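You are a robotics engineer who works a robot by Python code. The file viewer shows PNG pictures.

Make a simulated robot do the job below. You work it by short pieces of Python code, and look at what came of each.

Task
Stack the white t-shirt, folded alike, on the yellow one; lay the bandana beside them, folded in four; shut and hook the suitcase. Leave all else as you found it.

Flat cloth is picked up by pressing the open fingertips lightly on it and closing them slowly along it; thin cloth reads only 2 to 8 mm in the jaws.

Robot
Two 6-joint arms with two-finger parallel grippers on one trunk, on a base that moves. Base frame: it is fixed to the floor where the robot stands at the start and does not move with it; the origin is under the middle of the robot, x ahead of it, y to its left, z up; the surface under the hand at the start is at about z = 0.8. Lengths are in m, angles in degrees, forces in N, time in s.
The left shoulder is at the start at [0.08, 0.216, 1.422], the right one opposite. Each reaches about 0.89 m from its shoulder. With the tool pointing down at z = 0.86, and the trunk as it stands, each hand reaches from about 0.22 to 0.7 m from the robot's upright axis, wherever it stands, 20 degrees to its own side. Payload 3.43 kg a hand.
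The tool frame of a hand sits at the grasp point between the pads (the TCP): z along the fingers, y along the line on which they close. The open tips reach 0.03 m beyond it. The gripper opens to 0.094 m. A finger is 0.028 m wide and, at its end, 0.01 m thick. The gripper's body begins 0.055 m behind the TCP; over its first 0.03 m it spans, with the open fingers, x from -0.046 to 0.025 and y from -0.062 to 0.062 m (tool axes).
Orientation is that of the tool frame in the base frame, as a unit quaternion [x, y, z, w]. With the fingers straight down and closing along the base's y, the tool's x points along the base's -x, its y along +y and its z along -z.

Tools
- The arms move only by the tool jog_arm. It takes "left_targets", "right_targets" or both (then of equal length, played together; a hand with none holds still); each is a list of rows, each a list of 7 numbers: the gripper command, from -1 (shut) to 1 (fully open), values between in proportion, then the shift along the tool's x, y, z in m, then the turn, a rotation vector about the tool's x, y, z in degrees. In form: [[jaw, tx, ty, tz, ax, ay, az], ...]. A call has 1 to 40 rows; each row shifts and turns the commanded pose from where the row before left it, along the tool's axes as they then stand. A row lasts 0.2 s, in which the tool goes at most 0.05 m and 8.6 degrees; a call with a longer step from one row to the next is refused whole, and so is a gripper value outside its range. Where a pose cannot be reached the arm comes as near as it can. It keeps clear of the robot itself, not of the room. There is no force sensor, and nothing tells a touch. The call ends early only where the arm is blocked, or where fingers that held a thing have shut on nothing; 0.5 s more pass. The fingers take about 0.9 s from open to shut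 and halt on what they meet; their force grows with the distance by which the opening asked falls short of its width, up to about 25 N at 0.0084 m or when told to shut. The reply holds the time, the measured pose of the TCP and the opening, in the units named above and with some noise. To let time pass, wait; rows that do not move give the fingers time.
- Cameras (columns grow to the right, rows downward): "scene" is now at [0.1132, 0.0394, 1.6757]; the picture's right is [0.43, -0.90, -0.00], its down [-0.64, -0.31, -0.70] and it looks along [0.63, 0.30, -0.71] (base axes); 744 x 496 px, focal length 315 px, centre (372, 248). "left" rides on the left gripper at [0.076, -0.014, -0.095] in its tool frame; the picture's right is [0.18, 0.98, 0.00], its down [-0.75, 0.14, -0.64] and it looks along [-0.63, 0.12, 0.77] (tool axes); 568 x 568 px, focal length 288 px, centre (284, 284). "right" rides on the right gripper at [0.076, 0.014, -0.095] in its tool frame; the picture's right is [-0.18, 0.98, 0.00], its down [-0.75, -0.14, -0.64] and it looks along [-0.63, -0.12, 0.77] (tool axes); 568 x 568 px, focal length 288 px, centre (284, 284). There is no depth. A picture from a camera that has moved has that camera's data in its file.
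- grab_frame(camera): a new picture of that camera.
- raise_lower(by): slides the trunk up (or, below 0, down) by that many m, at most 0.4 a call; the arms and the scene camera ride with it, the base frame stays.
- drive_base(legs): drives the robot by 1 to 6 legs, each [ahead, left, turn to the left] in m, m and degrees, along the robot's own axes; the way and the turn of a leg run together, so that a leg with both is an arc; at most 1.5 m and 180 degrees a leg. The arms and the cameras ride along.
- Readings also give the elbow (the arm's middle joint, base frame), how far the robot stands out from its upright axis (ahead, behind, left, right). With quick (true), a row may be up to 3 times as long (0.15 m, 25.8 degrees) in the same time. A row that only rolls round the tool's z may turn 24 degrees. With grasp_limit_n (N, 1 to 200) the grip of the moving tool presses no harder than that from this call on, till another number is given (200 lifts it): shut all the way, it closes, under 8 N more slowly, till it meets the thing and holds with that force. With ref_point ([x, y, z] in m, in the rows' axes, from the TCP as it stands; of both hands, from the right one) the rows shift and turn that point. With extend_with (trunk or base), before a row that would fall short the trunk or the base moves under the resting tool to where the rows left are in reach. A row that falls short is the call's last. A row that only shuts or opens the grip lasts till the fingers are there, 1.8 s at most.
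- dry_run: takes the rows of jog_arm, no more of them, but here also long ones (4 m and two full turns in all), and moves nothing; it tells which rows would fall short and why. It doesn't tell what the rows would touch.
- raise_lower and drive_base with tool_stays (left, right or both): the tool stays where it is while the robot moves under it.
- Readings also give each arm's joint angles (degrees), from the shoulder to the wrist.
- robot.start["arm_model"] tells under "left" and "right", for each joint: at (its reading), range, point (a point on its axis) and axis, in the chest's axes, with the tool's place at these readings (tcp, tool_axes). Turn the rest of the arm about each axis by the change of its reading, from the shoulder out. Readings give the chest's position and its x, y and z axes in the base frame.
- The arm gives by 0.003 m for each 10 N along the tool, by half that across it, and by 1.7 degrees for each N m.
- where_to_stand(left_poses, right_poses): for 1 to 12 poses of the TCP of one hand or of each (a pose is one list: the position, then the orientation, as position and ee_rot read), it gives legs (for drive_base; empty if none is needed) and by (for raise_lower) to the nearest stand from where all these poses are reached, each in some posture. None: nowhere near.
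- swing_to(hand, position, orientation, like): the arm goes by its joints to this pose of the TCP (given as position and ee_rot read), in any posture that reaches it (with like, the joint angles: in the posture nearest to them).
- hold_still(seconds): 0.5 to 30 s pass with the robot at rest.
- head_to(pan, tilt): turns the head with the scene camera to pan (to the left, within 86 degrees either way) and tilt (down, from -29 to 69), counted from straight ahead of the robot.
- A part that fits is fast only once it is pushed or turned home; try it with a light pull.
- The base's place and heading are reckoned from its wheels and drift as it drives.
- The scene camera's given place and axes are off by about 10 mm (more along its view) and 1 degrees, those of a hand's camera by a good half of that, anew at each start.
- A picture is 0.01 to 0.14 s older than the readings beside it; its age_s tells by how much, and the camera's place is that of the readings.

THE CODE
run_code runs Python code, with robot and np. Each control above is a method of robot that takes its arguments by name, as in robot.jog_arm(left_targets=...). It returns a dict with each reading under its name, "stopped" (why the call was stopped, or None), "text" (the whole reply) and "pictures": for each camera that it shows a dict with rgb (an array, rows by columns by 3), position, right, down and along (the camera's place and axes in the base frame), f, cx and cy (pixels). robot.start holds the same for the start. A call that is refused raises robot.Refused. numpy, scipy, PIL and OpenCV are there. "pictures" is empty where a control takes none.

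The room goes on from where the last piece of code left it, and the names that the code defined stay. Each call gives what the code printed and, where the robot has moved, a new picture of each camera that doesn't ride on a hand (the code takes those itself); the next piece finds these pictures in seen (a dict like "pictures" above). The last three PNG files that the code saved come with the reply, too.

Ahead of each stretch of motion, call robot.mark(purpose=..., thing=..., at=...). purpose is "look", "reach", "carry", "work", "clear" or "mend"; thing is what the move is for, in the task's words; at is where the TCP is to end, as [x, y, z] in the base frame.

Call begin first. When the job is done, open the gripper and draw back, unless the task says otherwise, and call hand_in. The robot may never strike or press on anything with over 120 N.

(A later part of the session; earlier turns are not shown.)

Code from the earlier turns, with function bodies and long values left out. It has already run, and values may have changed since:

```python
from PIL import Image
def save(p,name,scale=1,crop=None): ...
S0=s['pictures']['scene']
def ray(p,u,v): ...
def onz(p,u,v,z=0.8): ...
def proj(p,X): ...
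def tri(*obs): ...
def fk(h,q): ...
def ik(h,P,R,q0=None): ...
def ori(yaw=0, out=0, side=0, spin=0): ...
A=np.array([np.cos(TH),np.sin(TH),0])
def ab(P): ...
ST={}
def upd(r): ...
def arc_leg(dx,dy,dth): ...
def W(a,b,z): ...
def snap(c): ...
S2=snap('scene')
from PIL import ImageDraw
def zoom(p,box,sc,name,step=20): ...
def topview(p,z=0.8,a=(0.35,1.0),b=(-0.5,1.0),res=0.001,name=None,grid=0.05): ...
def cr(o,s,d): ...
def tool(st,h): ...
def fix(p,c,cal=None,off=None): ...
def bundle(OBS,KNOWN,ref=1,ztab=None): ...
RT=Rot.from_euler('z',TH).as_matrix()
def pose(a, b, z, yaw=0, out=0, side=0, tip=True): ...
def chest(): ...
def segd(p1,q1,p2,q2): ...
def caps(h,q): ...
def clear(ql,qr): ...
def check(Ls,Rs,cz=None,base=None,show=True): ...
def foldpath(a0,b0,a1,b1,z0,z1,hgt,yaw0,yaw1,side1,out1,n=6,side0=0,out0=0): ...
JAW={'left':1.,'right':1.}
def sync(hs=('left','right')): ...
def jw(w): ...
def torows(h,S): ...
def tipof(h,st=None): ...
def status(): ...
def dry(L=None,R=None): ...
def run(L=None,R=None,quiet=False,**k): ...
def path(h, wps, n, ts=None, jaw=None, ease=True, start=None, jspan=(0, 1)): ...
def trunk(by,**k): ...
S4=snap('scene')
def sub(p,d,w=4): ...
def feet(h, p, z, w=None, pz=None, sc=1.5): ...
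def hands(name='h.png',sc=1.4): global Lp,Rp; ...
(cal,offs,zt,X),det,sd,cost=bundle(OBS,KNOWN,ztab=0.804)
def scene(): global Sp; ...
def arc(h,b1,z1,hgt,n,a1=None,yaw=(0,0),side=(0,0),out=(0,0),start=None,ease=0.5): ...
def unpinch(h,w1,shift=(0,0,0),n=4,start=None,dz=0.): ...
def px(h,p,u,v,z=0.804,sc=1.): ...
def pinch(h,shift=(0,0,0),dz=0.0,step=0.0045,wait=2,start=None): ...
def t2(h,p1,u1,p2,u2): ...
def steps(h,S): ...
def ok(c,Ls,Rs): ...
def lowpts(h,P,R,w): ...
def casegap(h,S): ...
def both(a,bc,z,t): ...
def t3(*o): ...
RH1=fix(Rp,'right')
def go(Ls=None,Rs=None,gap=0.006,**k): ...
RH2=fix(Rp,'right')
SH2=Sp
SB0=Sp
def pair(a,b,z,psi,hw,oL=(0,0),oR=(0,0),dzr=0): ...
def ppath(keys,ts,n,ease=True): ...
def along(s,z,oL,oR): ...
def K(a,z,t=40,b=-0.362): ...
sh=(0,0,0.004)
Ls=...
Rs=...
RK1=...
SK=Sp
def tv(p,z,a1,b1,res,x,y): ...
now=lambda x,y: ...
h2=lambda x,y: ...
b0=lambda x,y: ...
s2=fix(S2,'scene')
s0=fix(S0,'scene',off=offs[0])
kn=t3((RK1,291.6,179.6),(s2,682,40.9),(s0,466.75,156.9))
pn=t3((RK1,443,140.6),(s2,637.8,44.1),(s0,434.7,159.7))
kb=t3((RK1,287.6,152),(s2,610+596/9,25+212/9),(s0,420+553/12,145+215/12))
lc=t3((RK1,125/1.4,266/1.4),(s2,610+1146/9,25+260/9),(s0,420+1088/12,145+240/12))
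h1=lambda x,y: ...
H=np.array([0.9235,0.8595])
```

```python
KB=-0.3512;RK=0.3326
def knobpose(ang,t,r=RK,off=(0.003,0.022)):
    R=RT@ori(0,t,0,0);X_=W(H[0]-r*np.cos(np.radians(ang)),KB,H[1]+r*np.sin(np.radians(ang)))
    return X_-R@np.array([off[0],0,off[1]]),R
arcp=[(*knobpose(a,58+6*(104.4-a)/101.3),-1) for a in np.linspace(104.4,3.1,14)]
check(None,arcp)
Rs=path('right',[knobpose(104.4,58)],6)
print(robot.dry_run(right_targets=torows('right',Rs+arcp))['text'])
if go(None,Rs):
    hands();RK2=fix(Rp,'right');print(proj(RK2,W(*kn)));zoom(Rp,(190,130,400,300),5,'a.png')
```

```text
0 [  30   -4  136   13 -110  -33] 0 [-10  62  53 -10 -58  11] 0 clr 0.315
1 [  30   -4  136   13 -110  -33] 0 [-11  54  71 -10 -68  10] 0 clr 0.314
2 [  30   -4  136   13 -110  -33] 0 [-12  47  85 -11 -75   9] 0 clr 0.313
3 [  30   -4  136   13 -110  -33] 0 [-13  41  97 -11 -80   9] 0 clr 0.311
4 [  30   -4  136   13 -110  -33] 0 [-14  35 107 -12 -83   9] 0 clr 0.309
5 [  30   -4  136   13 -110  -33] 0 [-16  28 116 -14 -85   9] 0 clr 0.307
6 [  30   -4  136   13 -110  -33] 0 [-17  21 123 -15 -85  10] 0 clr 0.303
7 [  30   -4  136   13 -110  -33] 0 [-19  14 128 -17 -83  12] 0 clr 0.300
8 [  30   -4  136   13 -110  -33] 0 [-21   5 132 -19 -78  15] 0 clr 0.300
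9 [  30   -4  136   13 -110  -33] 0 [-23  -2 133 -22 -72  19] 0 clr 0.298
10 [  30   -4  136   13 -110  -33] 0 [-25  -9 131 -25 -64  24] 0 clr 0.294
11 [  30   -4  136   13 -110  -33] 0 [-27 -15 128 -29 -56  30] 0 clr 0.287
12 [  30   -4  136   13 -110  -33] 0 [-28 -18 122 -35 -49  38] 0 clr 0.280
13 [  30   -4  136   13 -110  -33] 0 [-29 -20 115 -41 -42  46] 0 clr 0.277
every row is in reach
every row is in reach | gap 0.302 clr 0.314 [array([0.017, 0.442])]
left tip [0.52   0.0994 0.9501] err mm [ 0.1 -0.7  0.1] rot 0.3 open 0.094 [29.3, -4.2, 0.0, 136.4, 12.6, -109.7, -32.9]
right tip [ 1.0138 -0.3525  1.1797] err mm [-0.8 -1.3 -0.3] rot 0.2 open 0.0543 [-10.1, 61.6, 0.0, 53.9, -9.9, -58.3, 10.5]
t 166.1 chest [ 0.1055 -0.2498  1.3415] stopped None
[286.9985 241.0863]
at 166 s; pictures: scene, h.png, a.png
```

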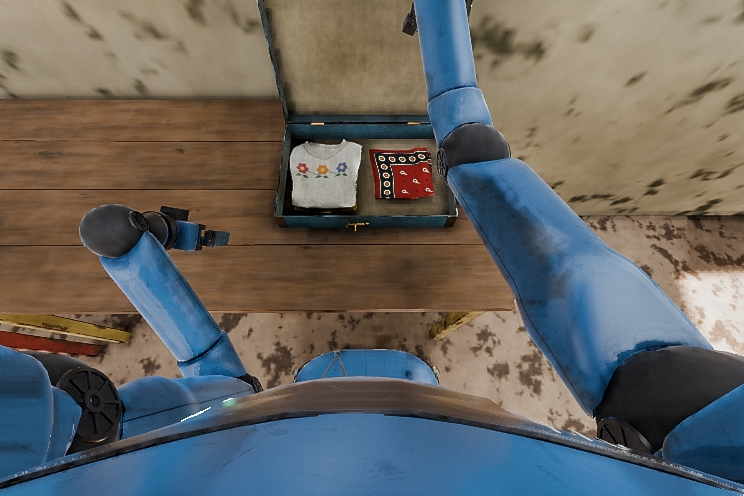

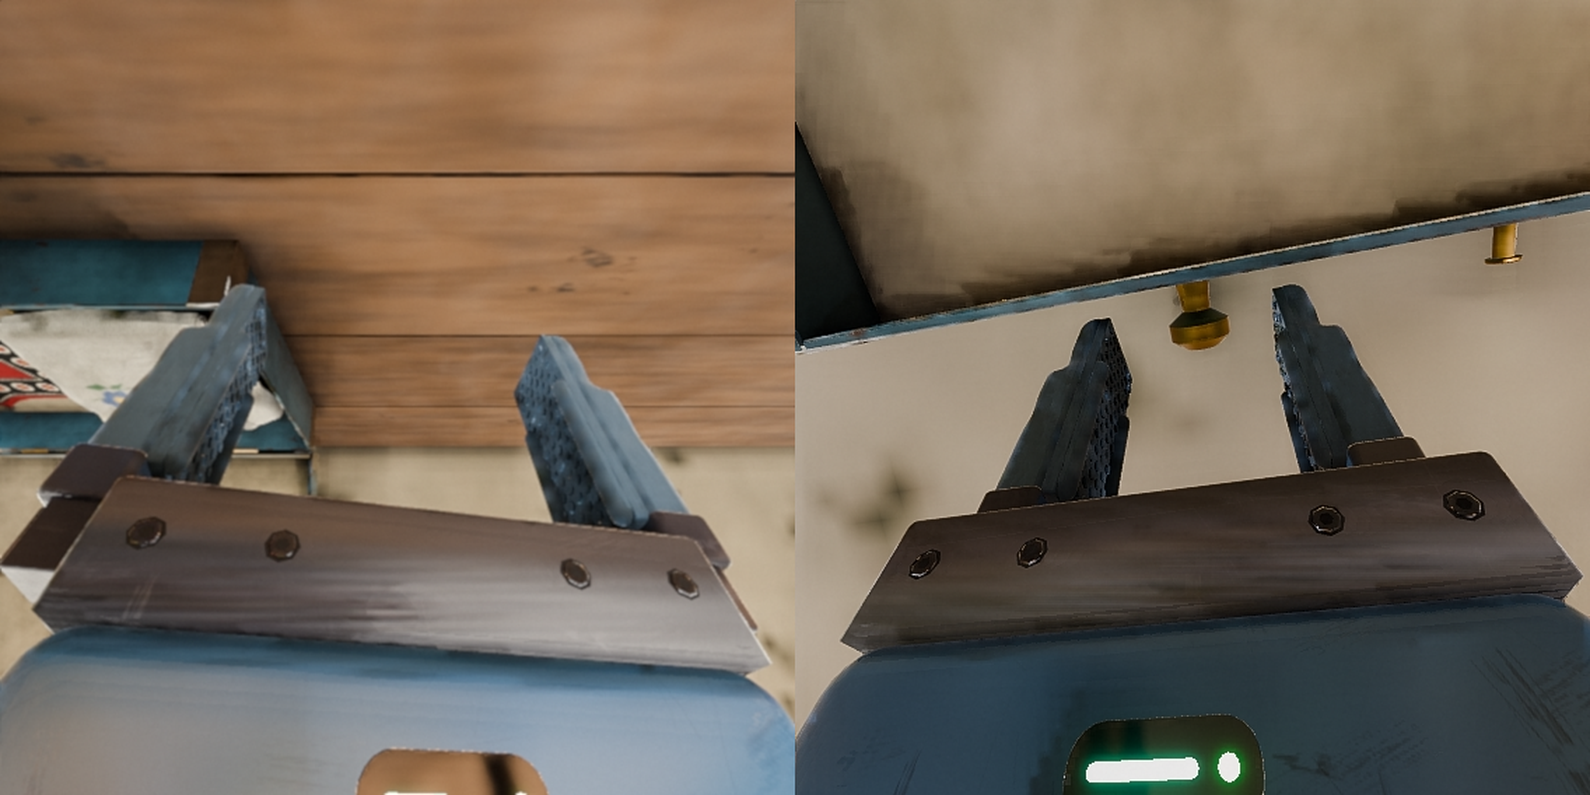

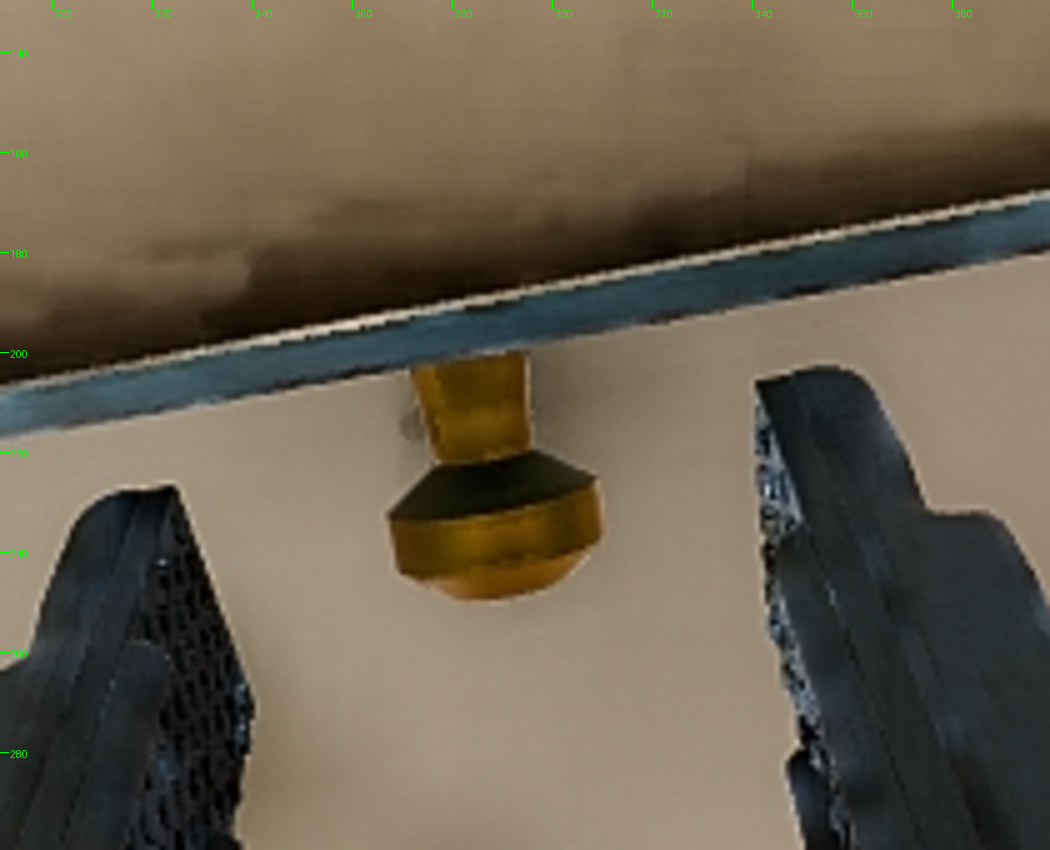

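```python
k2=t3((RK1,291.6,179.6),(RK2,289.2,235.6))
k3=t3((RK1,291.6,179.6),(RK2,289.2,235.6),(s2,682,40.9),(s0,466.75,156.9))
t3((RK1,443,140.6),(RK2,(1503-795)/1.4,261/1.4))
P,R=tool(ST,'right')
for k in(k2,k3):
    d=k[[0,2]]-H;print(R.T@(W(*k)-P),np.linalg.norm(d),np.degrees(np.arctan2(d[1],-d[0])),42.6/288.2*np.dot(W(*k)-RK2['position'],RK2['along']),30.8/288.2*np.dot(W(*k)-RK1['position'],RK1['along']))
for x in(.012,-.012): print(proj(RK2,P+R@[x,.0272,.03]),proj(RK2,P+R@[x,-.0272,.03]))
```

```text
[ 1.0127 -0.3495  1.179 ] [array([ 0., -0.]), array([-0.1,  0. ])]
[ 1.0069 -0.3503  1.1808] [array([-1.3,  1.5]), array([-2. ,  3.8]), array([-0.9,  0.5]), array([-0.5,  0.4])]
[ 1.0102 -0.2499  1.1734] [array([ 0.1, -0.1]), array([-0.2,  0.2])]
[0.0011 0.003  0.0295] 0.3317256576363431 105.60625775176128 0.021301705272086822 0.021431109185366063
[0.0027 0.0022 0.0235] 0.33196483857548237 104.54889996852526 0.02049737306182687 0.02086021256163158
[335.9692 206.4603] [224.6307 226.2454]
[339.4786 249.0443] [238.7519 265.1197]
at 166 s; pictures: none, as the robot has not moved
```

```python
KB=-0.3490;RK=0.3318
Rs=path('right',[knobpose(105.5,58,RK,(0.002,0.022))],2)
Rs+=[(*Rs[-1][:2],-1.)]
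robot.mark(purpose='work',thing='suitcase lid: grip the knob and shut it',at=knobpose(3.2,64,RK,(0.002,0.022))[0].tolist())
if go(None,Rs,grasp_limit_n=18):
    hands()
```

```text
every row is in reach | gap 0.298 clr 0.315 [array([0.003, 0.   ])]
left tip [0.52   0.0994 0.9505] err mm [ 0.1 -0.7  0.5] rot 0.3 open 0.094 [29.4, -4.1, 0.0, 136.5, 12.6, -109.8, -32.9]
right tip [ 1.0198 -0.3509  1.1762] err mm [-0.1 -1.9 -0.4] rot 0.4 open 0.0219 [-10.1, 62.9, 0.0, 50.7, -10.3, -56.6, 11.0]
t 169.5 chest [ 0.1059 -0.2499  1.3415] stopped None
at 170 s; pictures: scene, h.png
```

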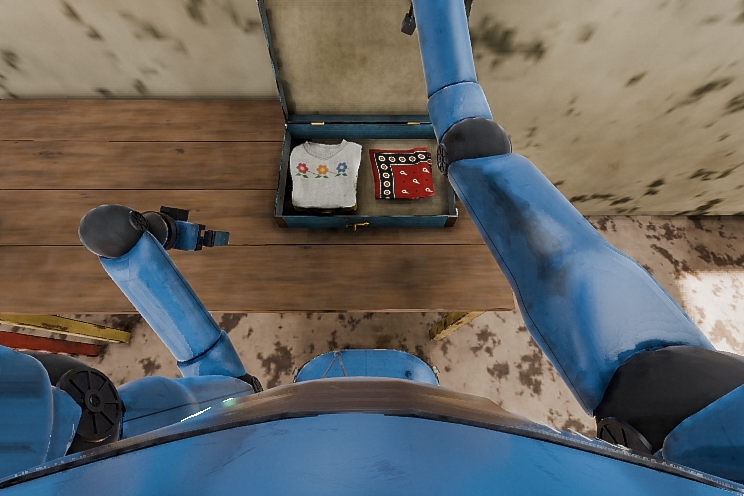

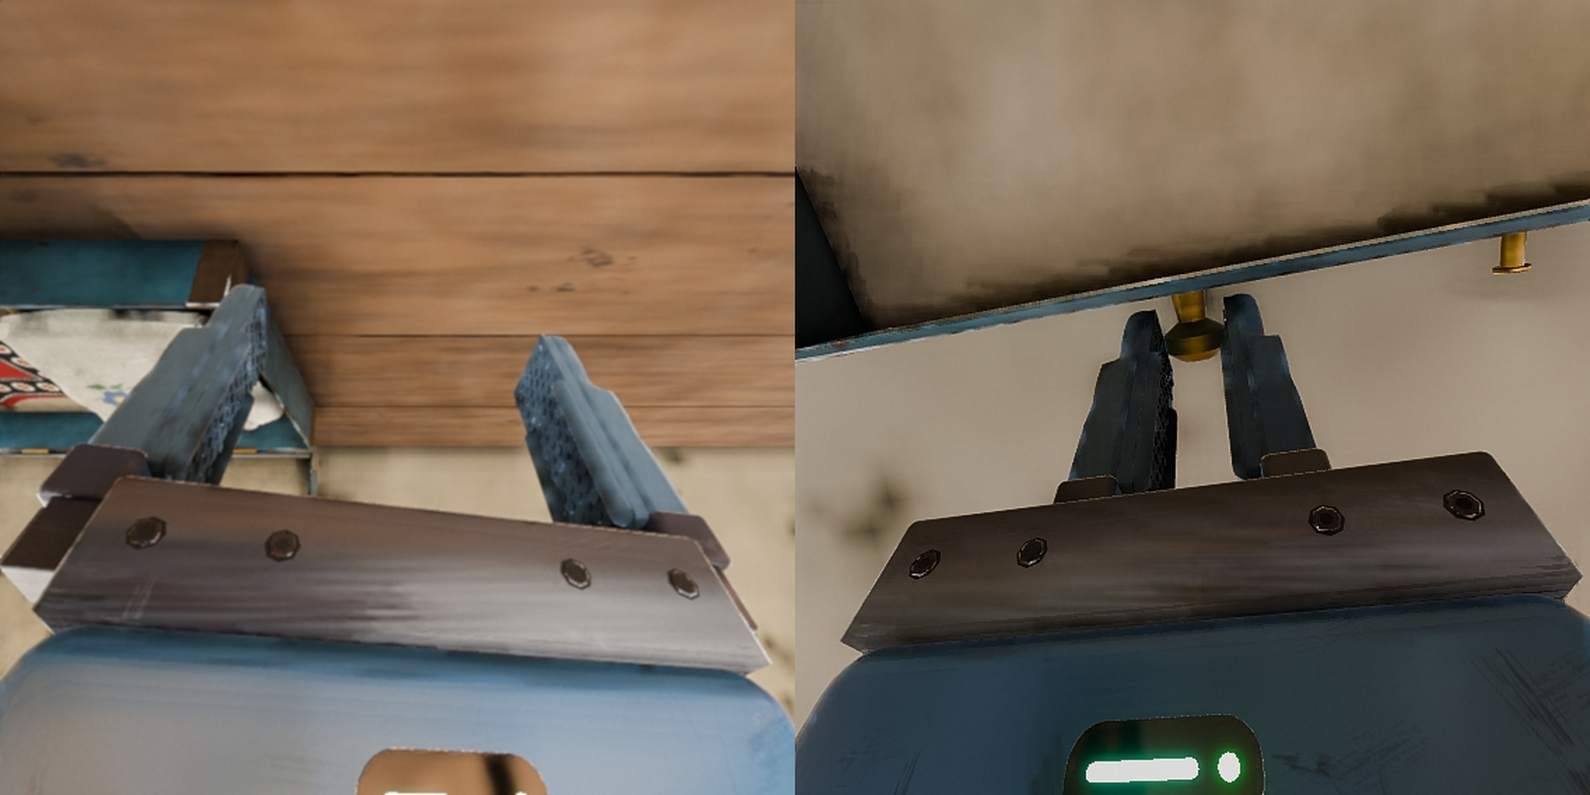

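```python
RK3=fix(Rp,'right');zoom(Rp,(230,190,350,300),9,'a.png')
P,R=tool(ST,'right')
im=Image.open('a.png');d=ImageDraw.Draw(im)
for z,col in((.03,(255,0,0)),(.022,(0,255,0)),(.014,(0,255,255))):
    for sg in(1,-1):
        uv=(proj(RK3,np.array([P+R@[x,sg*.011,z] for x in(.012,-.012)]))-[230,190])*9
        d.line([tuple(u) for u in uv],fill=col)
im.save('a.png')
```

```text
at 170 s; pictures: a.png
```

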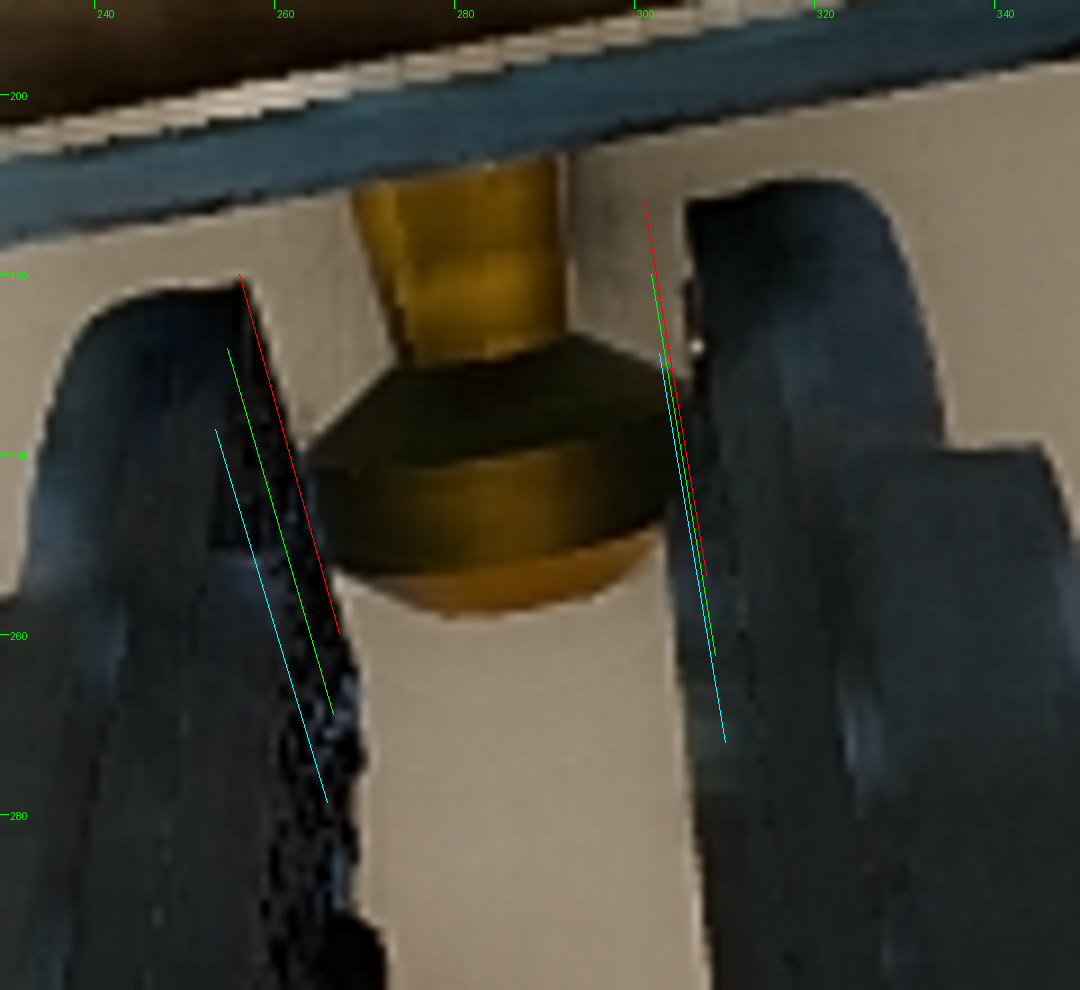

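```python
n=26;s=np.arange(1,n+1)/n;u=0.2*s+0.8*(1-np.cos(np.pi*s))/2
Rs=[(*knobpose(105.5+(3.4-105.5)*x,58+6*x,RK-0.0012*x,(0.002,0.022)),-1.) for x in u]
if go(None,Rs,gap=-1):
    hands();scene();zoom(Sp,(260,100,480,260),5,'a.png')
```

```text
every row is in reach | gap 0.013 clr 0.275 [array([0.033, 0.335])]
left tip [0.5187 0.0986 0.9513] err mm [-1.3 -1.5  1.3] rot 0.3 open 0.094 [29.4, -4.2, 0.0, 136.4, 12.6, -109.7, -33.0]
right tip [ 0.6002 -0.3517  0.8828] err mm [-1.5 -2.6  5.1] rot 0.7 open 0.0219 [-29.4, -19.5, 0.0, 115.4, -41.3, -42.6, 46.7]
t 175.1 chest [ 0.104  -0.2509  1.3417] stopped None
at 175 s; pictures: scene, h.png, a.png
```

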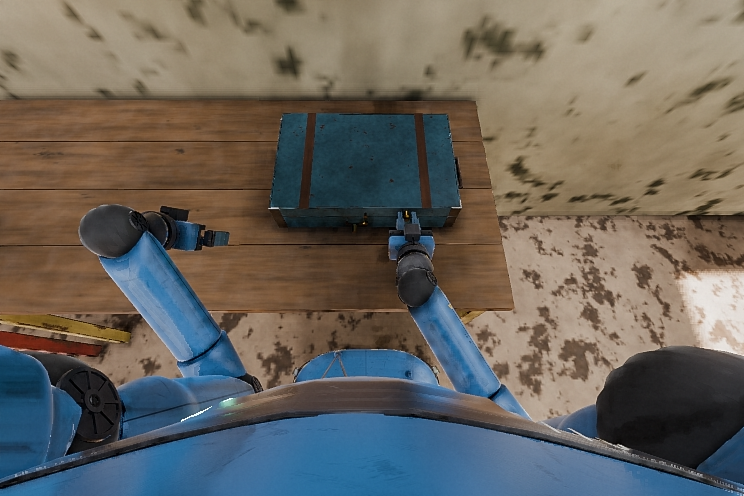

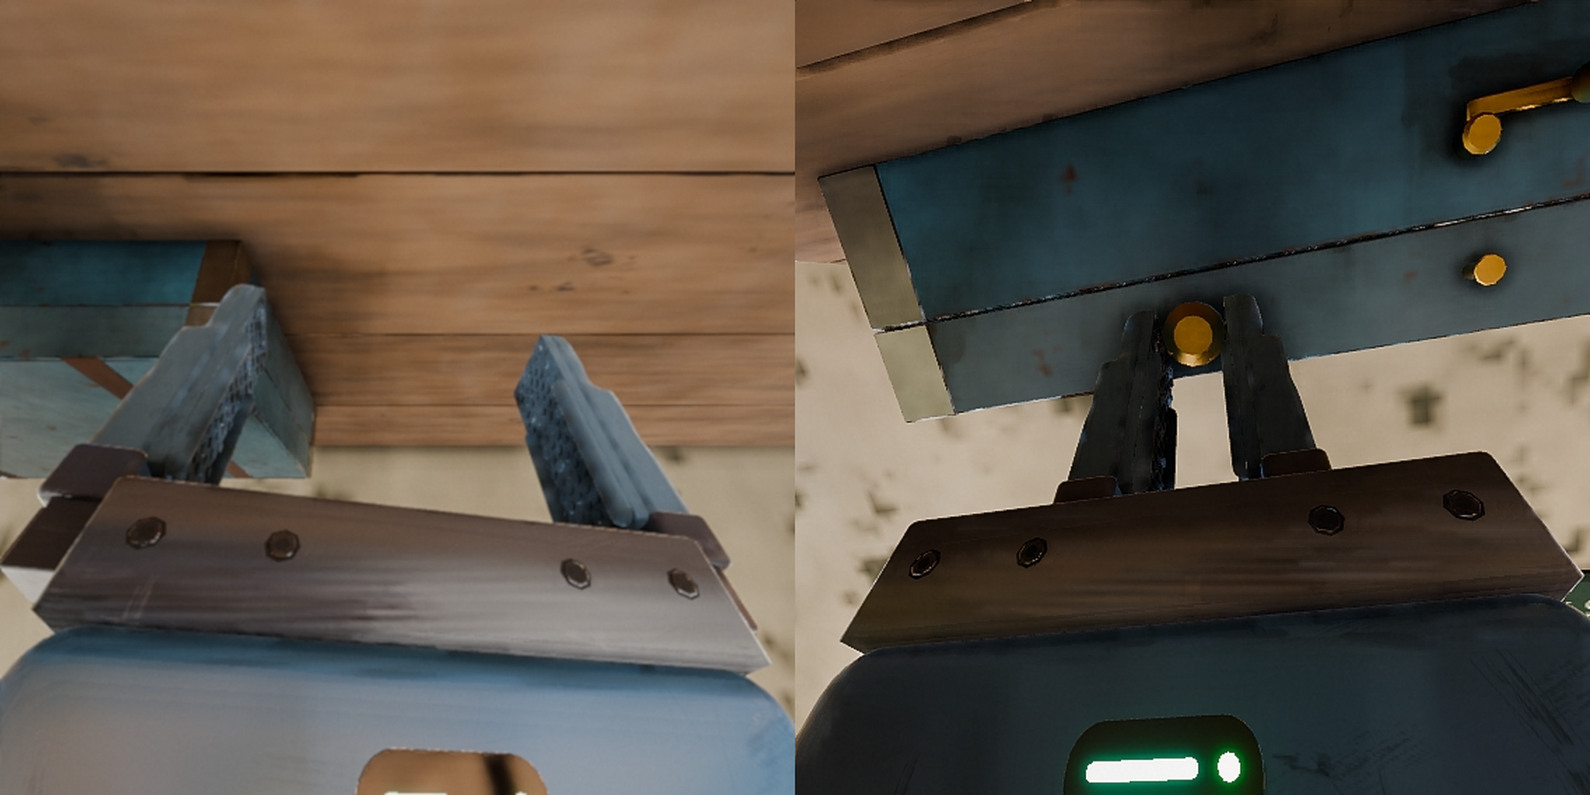

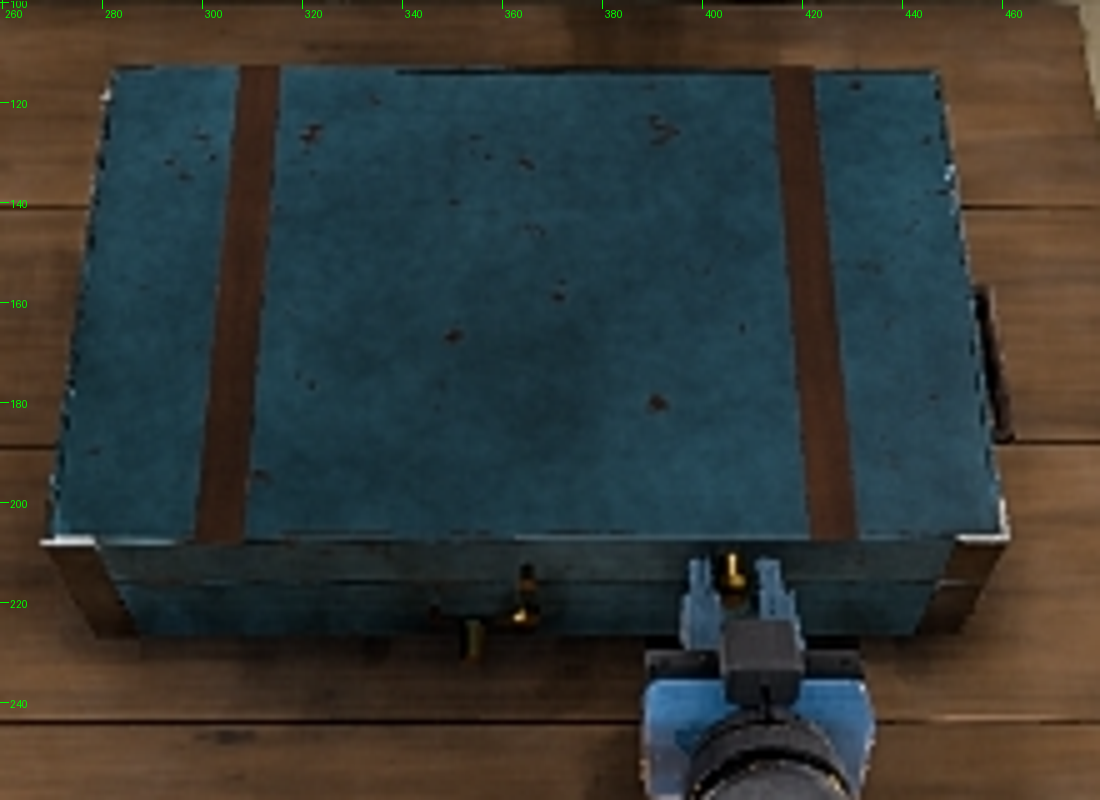

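```python
RC=fix(Rp,'right');SC=Sp
h2_=lambda x,y:(RH2,380+x/9,120+y/9)
pv=t3(h1(440,250),h2_(215,290));t3(h1(440,250),h2_(215,290),(RC,490.7,96.4))
he=t3(h1(672,665),h2_(560,605));hr=t3(h1(385,600),h2_(262,625));ht=t3(h1(232,875),h2_(222,965));t3(h1(305,790),h2_(262,850))
def ona(p,u,v,a):
    o,d=ray(p,u,v);return ab(o+d*(a-o@A)/(d@A))
print('pivot',ona(RC,490.7,96.4,0.597),'pin',ona(RC,695/1.4,270/1.4,0.597),'knob',ona(RC,397/1.4,340/1.4,0.587))
print('seam',ona(RC,690/1.4,215/1.4,0.608),'bottom',ona(RC,83/1.4,165/1.4,0.608),ona(RC,23/1.4,178/1.4,0.608),'top',ona(RC,112/1.4,422/1.4,0.608))
print('scene handle',ab(onz(SC,260+473/5,100+655/5,0.832)),ab(onz(SC,260+97/5,100+637/5,0.80)))
zoom(Rp,(440,20,568,230),5,'a.png')
```

```text
[ 0.4432 -0.4792  1.4239] [array([ 0.1, -0.9]), array([0.3, 1. ])]
[ 0.5983 -0.2514  0.8391] [array([-3.8, -1.1]), array([-1.1, -4.9]), array([ 9.7, -0.9])]
[ 0.5806 -0.2138  0.8205] [array([-2.2,  0.8]), array([ 0.8, -0.7])]
[ 0.6001 -0.2165  0.8247] [array([-2.6, -0. ]), array([ 1.3, -0.4])]
[ 0.6024 -0.1953  0.8397] [array([-0.4, -0.1]), array([ 0.3, -0. ])]
[ 0.6002 -0.2012  0.8326] [array([-0.9, -0.2]), array([ 0.5, -0.1])]
pivot [ 0.597  -0.2559  0.8389] pin [ 0.597  -0.2535  0.8783] knob [ 0.587  -0.3508  0.8836]
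seam [ 0.608  -0.2488  0.8608] bottom [ 0.608  -0.4555  0.8043] [ 0.608  -0.4806  0.8037] top [ 0.608  -0.4805  0.9004]
scene handle [ 0.586  -0.2221  0.832 ] [ 0.6131 -0.0153  0.8   ]
at 175 s; pictures: a.png
```

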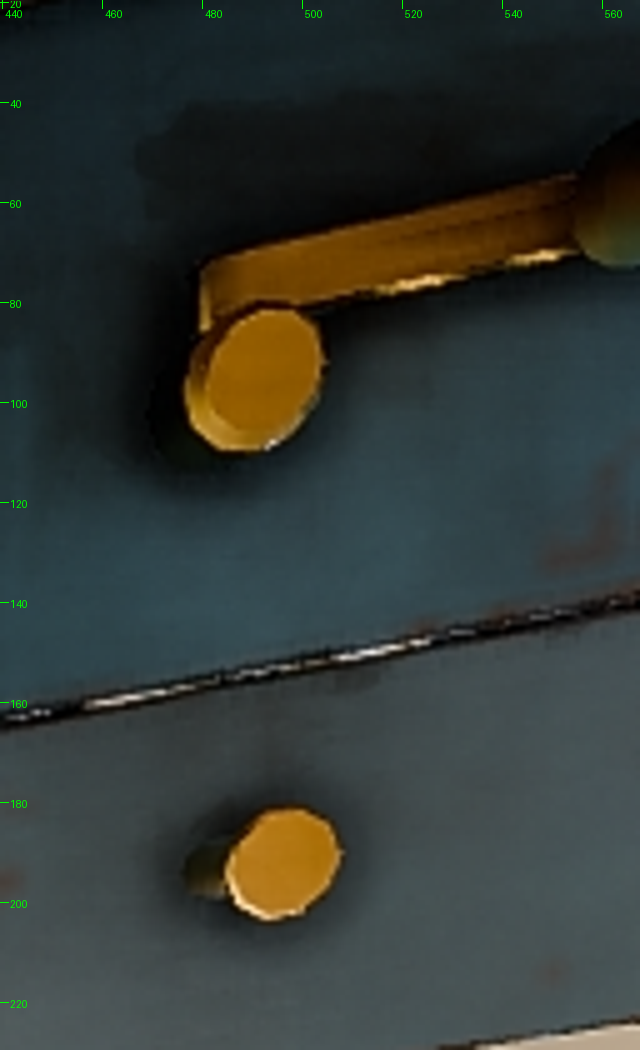

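```python
P,R=tool(ST,'right')
Rs=[(P+[0,0,-0.001],R,jw(0.03)),(P,R,jw(0.044)),(P,R,jw(0.044))]
JAW['right']=jw(0.044)
Rs+=path('right',[pose(0.565,-0.345,0.892,0,60),pose(0.548,-0.27,0.87,0,50),pose(0.556,-0.221,0.85,0,45)],10,ts=[.25,.65,1],start=Rs[-1][:2],jaw=jw(0.034),jspan=(.6,.7))
PV=np.array([-0.253,0.839])
def hookpose(th,r=0.034,th0=-15,t=45):
    x=np.radians(th0+th);return pose(0.583,PV[0]+r*np.cos(x),PV[1]+r*np.sin(x)-0.008,0,t)
test=Rs+[(*hookpose(x),-1) for x in(0,30,60,90)]
print(robot.dry_run(right_targets=torows('right',test))['text'],min(lowpts('right',*hookpose(0),0.034)[:,2]))
robot.mark(purpose='reach',thing='suitcase hook',at=hookpose(0)[0].tolist())
if go(None,Rs):
    hands();RH3=fix(Rp,'right');zoom(Rp,(150,90,420,320),4.5,'a.png')
```

```text
every row is in reach 0.8123006575299025
every row is in reach | gap 0.016 clr 0.170 [array([0.031, 3.386])]
left tip [0.5195 0.0995 0.9507] err mm [-0.4 -0.6  0.7] rot 0.3 open 0.094 [29.4, -4.1, 0.0, 136.5, 12.6, -109.8, -32.9]
right tip [ 0.5561 -0.2213  0.85  ] err mm [ 0.  -0.3 -0. ] rot 0.2 open 0.0338 [-50.0, -5.7, 0.0, 109.3, -34.3, -74.0, 50.8]
t 179.0 chest [ 0.1052 -0.2497  1.3415] stopped None
at 179 s; pictures: scene, h.png, a.png
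```

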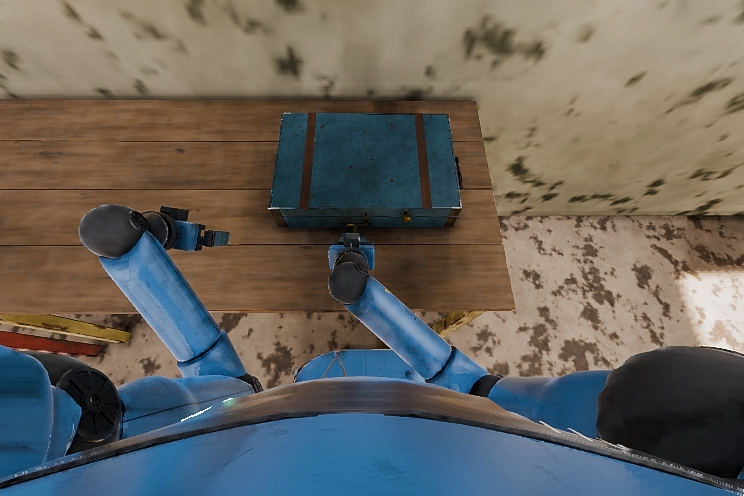

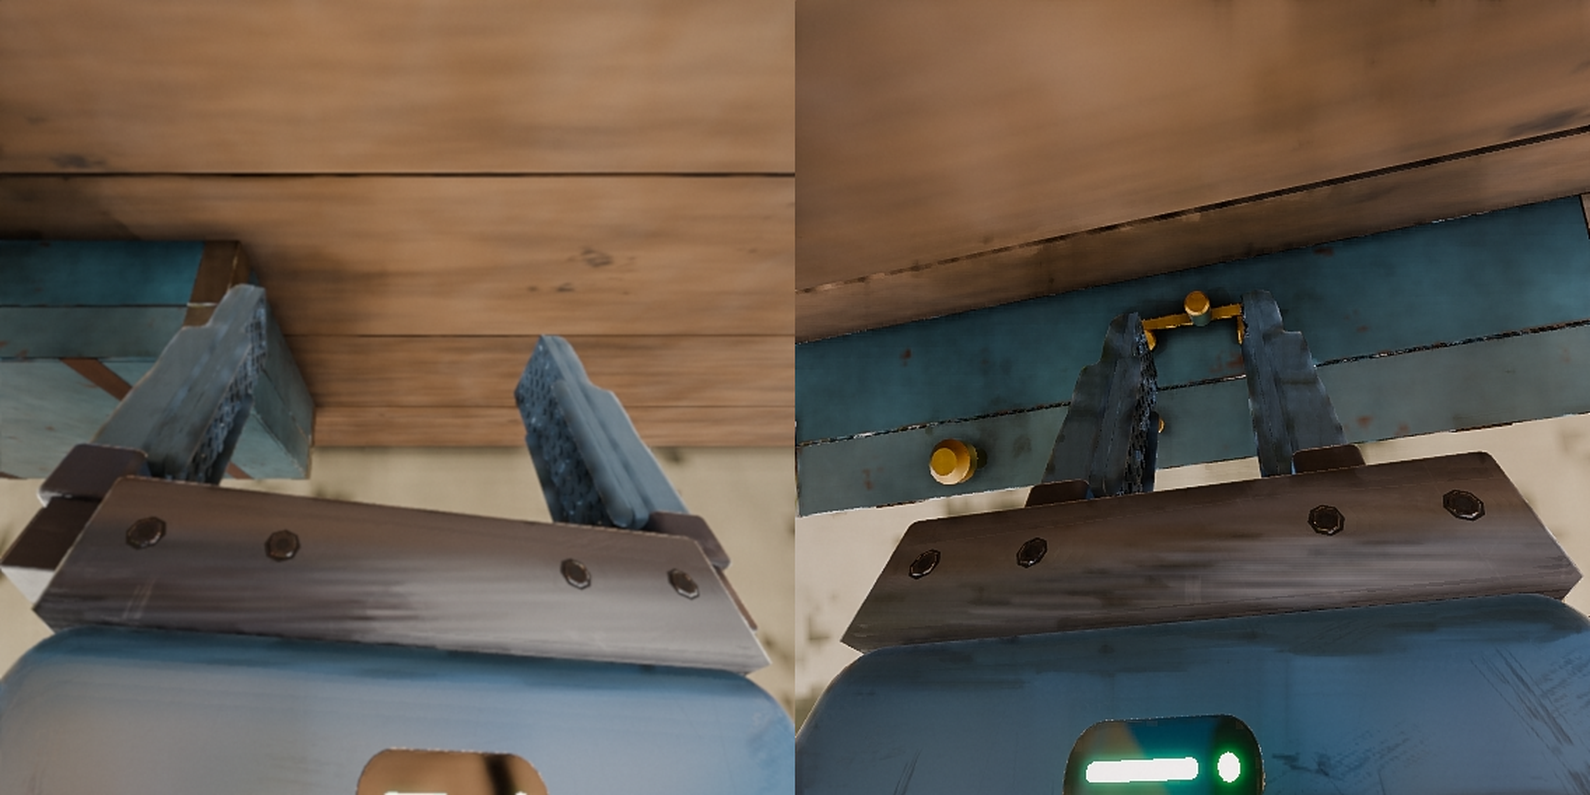

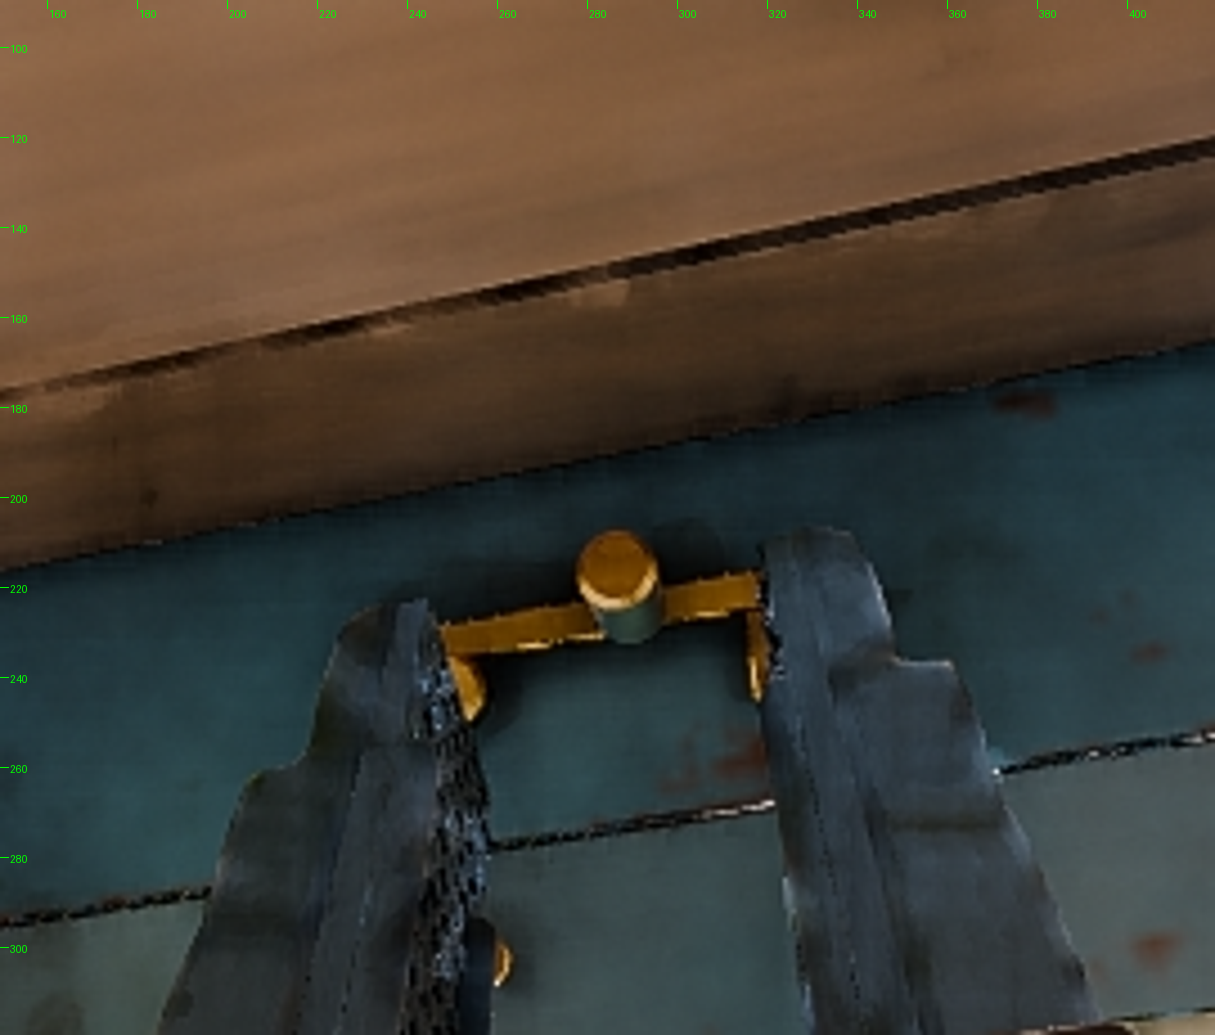

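```python
t3((RC,397/1.4,341/1.4),(RH3,150/1.4,462/1.4))
pv=t3((RC,491.5,95),(RH3,250.3,242.5));pn=t3((RC,496.3,192.3),(RH3,256.3,303))
print('end',t3((RH3,287.1,215.3),h1(672,665),h2_(560,605)),'root',t3((RH3,290,224.9),h1(385,600),h2_(262,625)))
for a in(.598,.602): print(ona(RH3,290,224.9,a),ona(RH3,250.3,242.5,a),ona(RH3,256.3,303,a),ona(RH3,317,243,a),ona(RH3,287.1,215.3,a-.021))
print(ab(onz(RH3,290,190,0.80)),ab(onz(RC,300,80,0.80)))
```

```text
[ 0.5909 -0.3511  0.8837] [array([ 0. , -1.6]), array([-0.2,  1.1])]
[ 0.6068 -0.25    0.8362] [array([ 0. , -0.3]), array([0. , 0.1])]
[ 0.6028 -0.2503  0.8785] [array([-0. ,  0.2]), array([ 0. , -0.2])]
[ 0.5795 -0.2198  0.8307] [array([-0.1, -0.2]), array([-1.4,  3.2]), array([-0.1, -1.5])]
[ 0.5985 -0.2203  0.8311] [array([-0. , -0.1]), array([-2.9,  1.1]), array([ 1.2, -1. ])]
end [ 0.5795 -0.2198  0.8307] root [ 0.5985 -0.2203  0.8311]
[ 0.598  -0.2203  0.8313] [ 0.598  -0.2481  0.8385] [ 0.598  -0.2492  0.8788] [ 0.598  -0.2047  0.8461] [ 0.577  -0.2196  0.8317]
[ 0.602  -0.2206  0.8301] [ 0.602  -0.249   0.8374] [ 0.602  -0.2501  0.8786] [ 0.602  -0.2046  0.8452] [ 0.581  -0.2199  0.8303]
[ 0.6166 -0.218   0.8   ] [ 0.6423 -0.3314  0.8   ]
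at 179 s; pictures: none, as the robot has not moved
```

```python
PV=np.array([-0.2493,0.8375])
def hookpose(th,r=0.030,th0=-13.5,t=45):
    x=np.radians(th0+th);return pose(0.586,PV[0]+r*np.cos(x),PV[1]+r*np.sin(x)-0.007,0,t)
Rs=path('right',[hookpose(0)],5)
Rs+=[(*Rs[-1][:2],-1.)]
robot.mark(purpose='work',thing='suitcase hook: swing it onto the pin',at=hookpose(91)[0].tolist())
if go(None,Rs,grasp_limit_n=8):
    hands();zoom(Rp,(180,150,400,360),4.5,'a.png')
```

```text
every row is in reach | gap 0.011 clr 0.173 [array([0.011, 0.   ])]
left tip [0.5196 0.0991 0.9507] err mm [-0.3 -1.   0.7] rot 0.3 open 0.094 [29.4, -4.1, 0.0, 136.5, 12.6, -109.8, -32.9]
right tip [ 0.5859 -0.2218  0.8236] err mm [-0.1 -1.5  0.1] rot 0.3 open 0.0108 [-46.2, -2.8, 0.0, 101.7, -33.5, -68.2, 50.3]
t 182.4 chest [ 0.1053 -0.2501  1.3415] stopped None
at 182 s; pictures: scene, h.png, a.png
```

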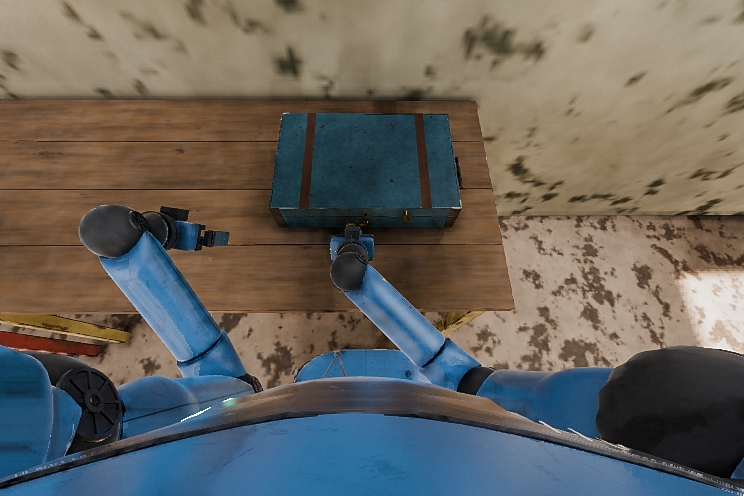

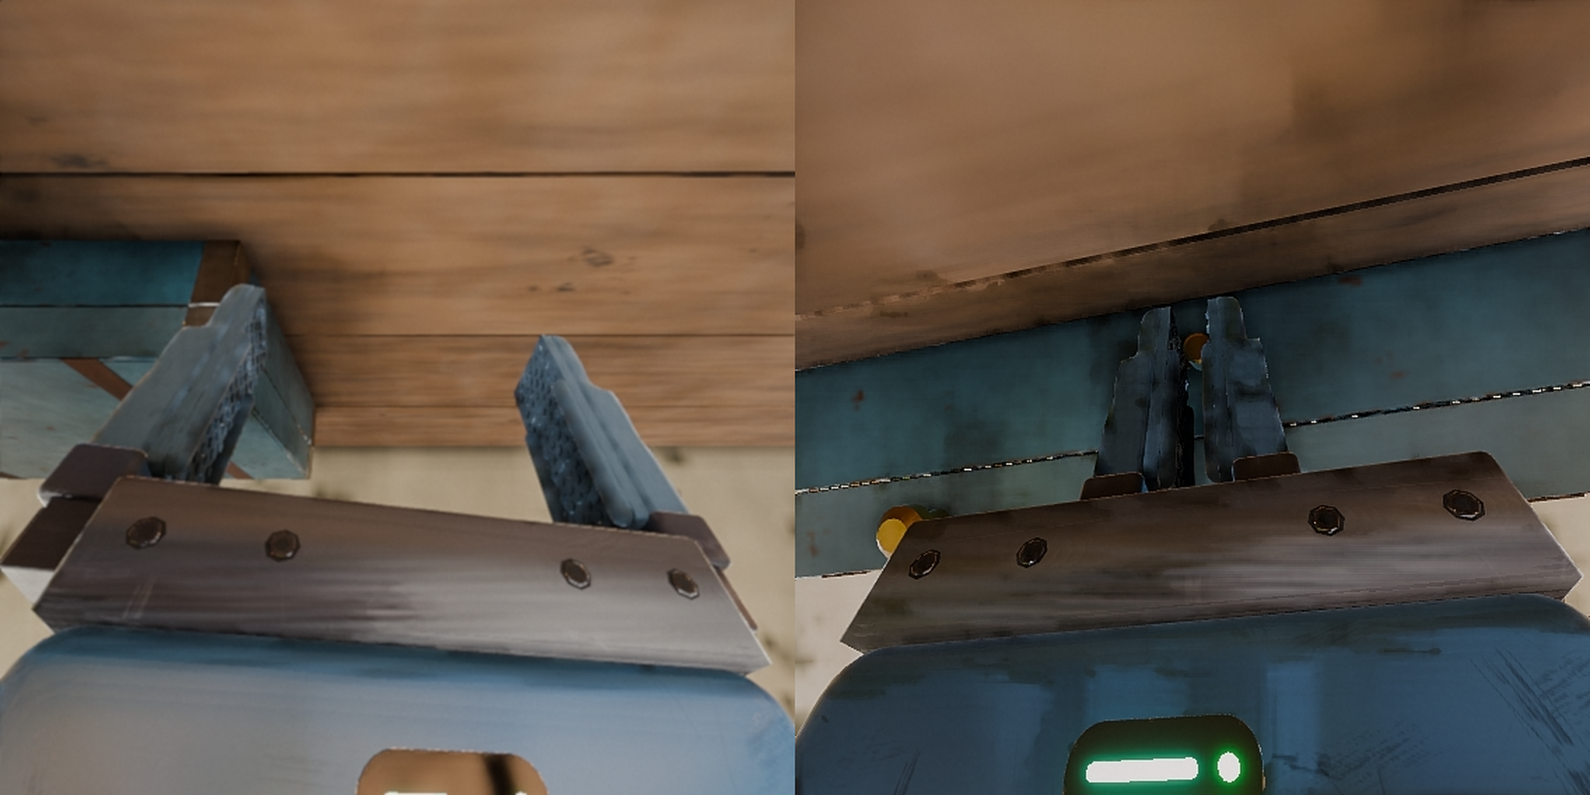

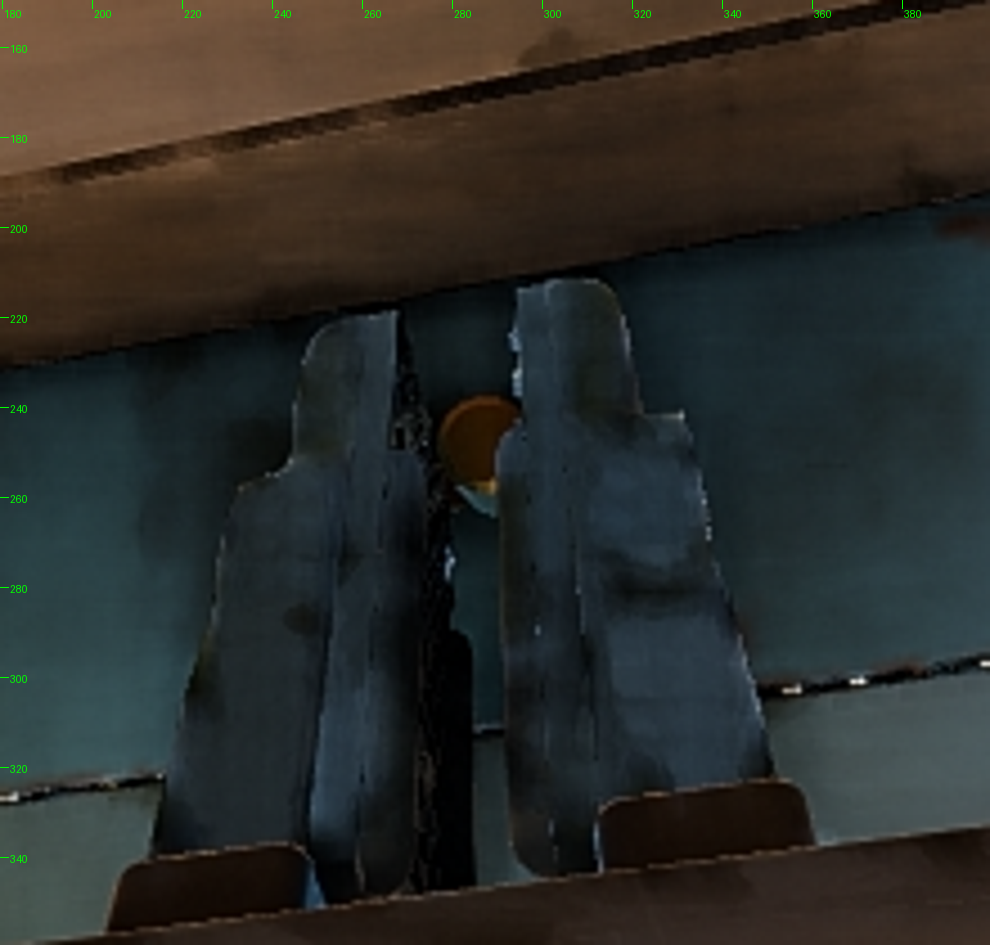

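```python
import inspect
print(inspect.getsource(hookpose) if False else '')
status()
for x in (0,30,60,91):
    P,R=hookpose(x); print(x, np.round(P,4), np.round(ab(P),4))
hands()
```

```text
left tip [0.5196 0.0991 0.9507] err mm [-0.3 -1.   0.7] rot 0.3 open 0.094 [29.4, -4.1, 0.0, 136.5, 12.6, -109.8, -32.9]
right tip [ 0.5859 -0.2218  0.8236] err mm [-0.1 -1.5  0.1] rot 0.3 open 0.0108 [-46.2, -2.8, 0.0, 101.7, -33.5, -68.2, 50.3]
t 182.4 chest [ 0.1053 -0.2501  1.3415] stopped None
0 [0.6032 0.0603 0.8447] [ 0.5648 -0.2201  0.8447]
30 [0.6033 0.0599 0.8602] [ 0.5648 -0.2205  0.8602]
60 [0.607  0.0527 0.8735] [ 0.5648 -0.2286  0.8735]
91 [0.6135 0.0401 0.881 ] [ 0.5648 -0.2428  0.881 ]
at 182 s; pictures: h.png
```

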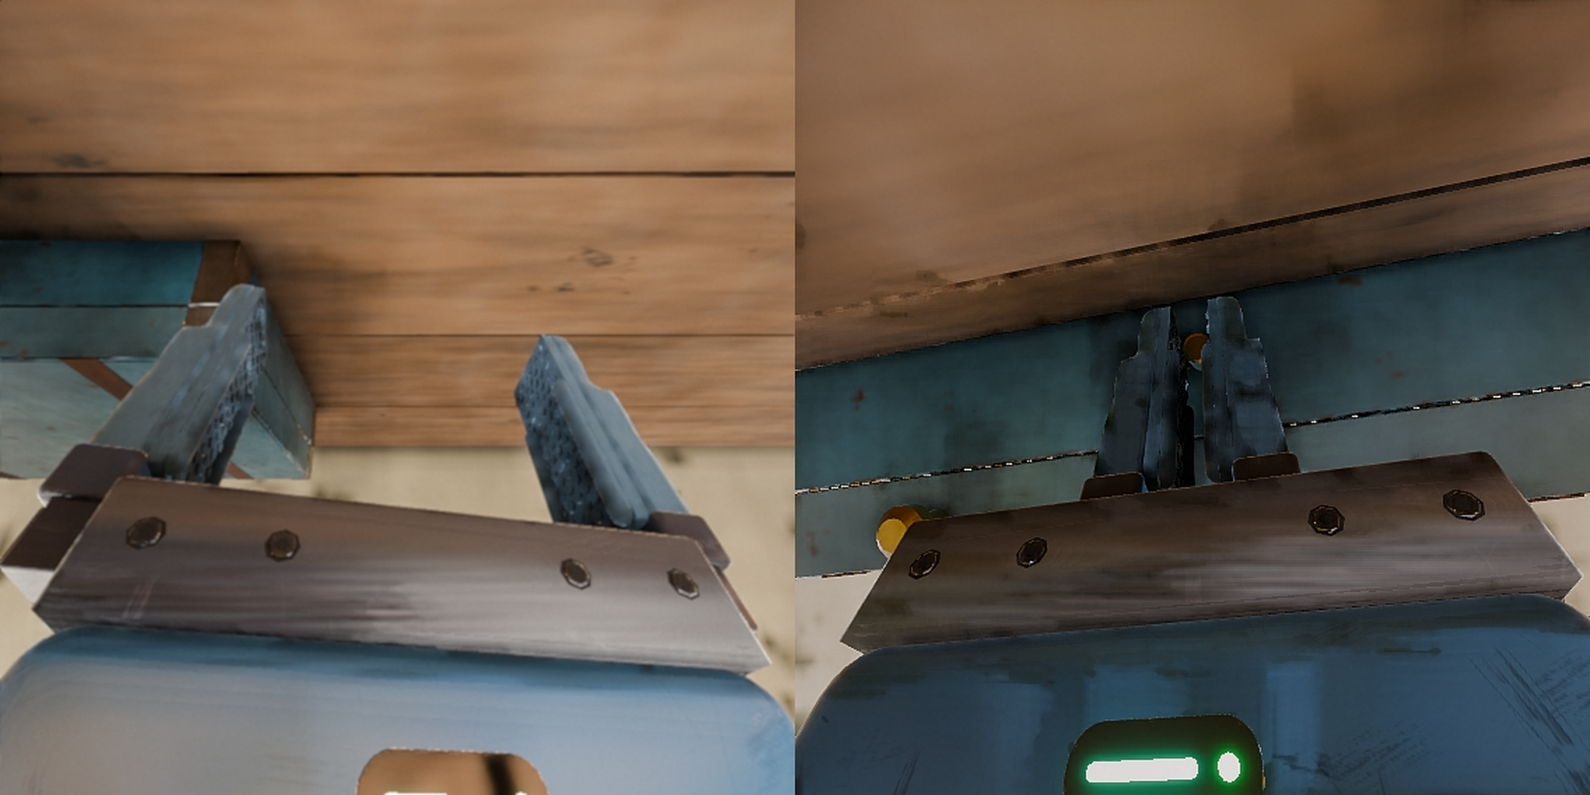

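```python
Pend,_=hookpose(91)
robot.mark(purpose='work', thing='suitcase hook: swing it onto the pin', at=[float(x) for x in Pend])
n=10
s=np.linspace(0,1,n+1)[1:]
e=3*s**2-2*s**3
e=0.5*e+0.5*s
Rs=[(*hookpose(91*x),-1.) for x in e]
r=go(None,Rs)
status()
hands()
```

```text
every row is in reach | gap 0.011 clr 0.185 [array([0.006, 0.   ])]
left tip [0.5192 0.0995 0.9507] err mm [-0.8 -0.5  0.7] rot 0.3 open 0.094 [29.4, -4.1, 0.0, 136.5, 12.6, -109.8, -33.0]
right tip [ 0.5859 -0.2427  0.8611] err mm [-0.1 -0.   1.3] rot 0.3 open 0.0108 [-43.4, -4.7, 0.0, 110.3, -30.7, -72.1, 44.2]
t 184.8 chest [ 0.1048 -0.2497  1.3415] stopped None
left tip [0.5192 0.0995 0.9507] err mm [-0.8 -0.5  0.7] rot 0.3 open 0.094 [29.4, -4.1, 0.0, 136.5, 12.6, -109.8, -33.0]
right tip [ 0.5859 -0.2427  0.8611] err mm [-0.1 -0.   1.3] rot 0.3 open 0.0108 [-43.4, -4.7, 0.0, 110.3, -30.7, -72.1, 44.2]
t 184.8 chest [ 0.1048 -0.2497  1.3415] stopped None
at 185 s; pictures: scene, h.png
```

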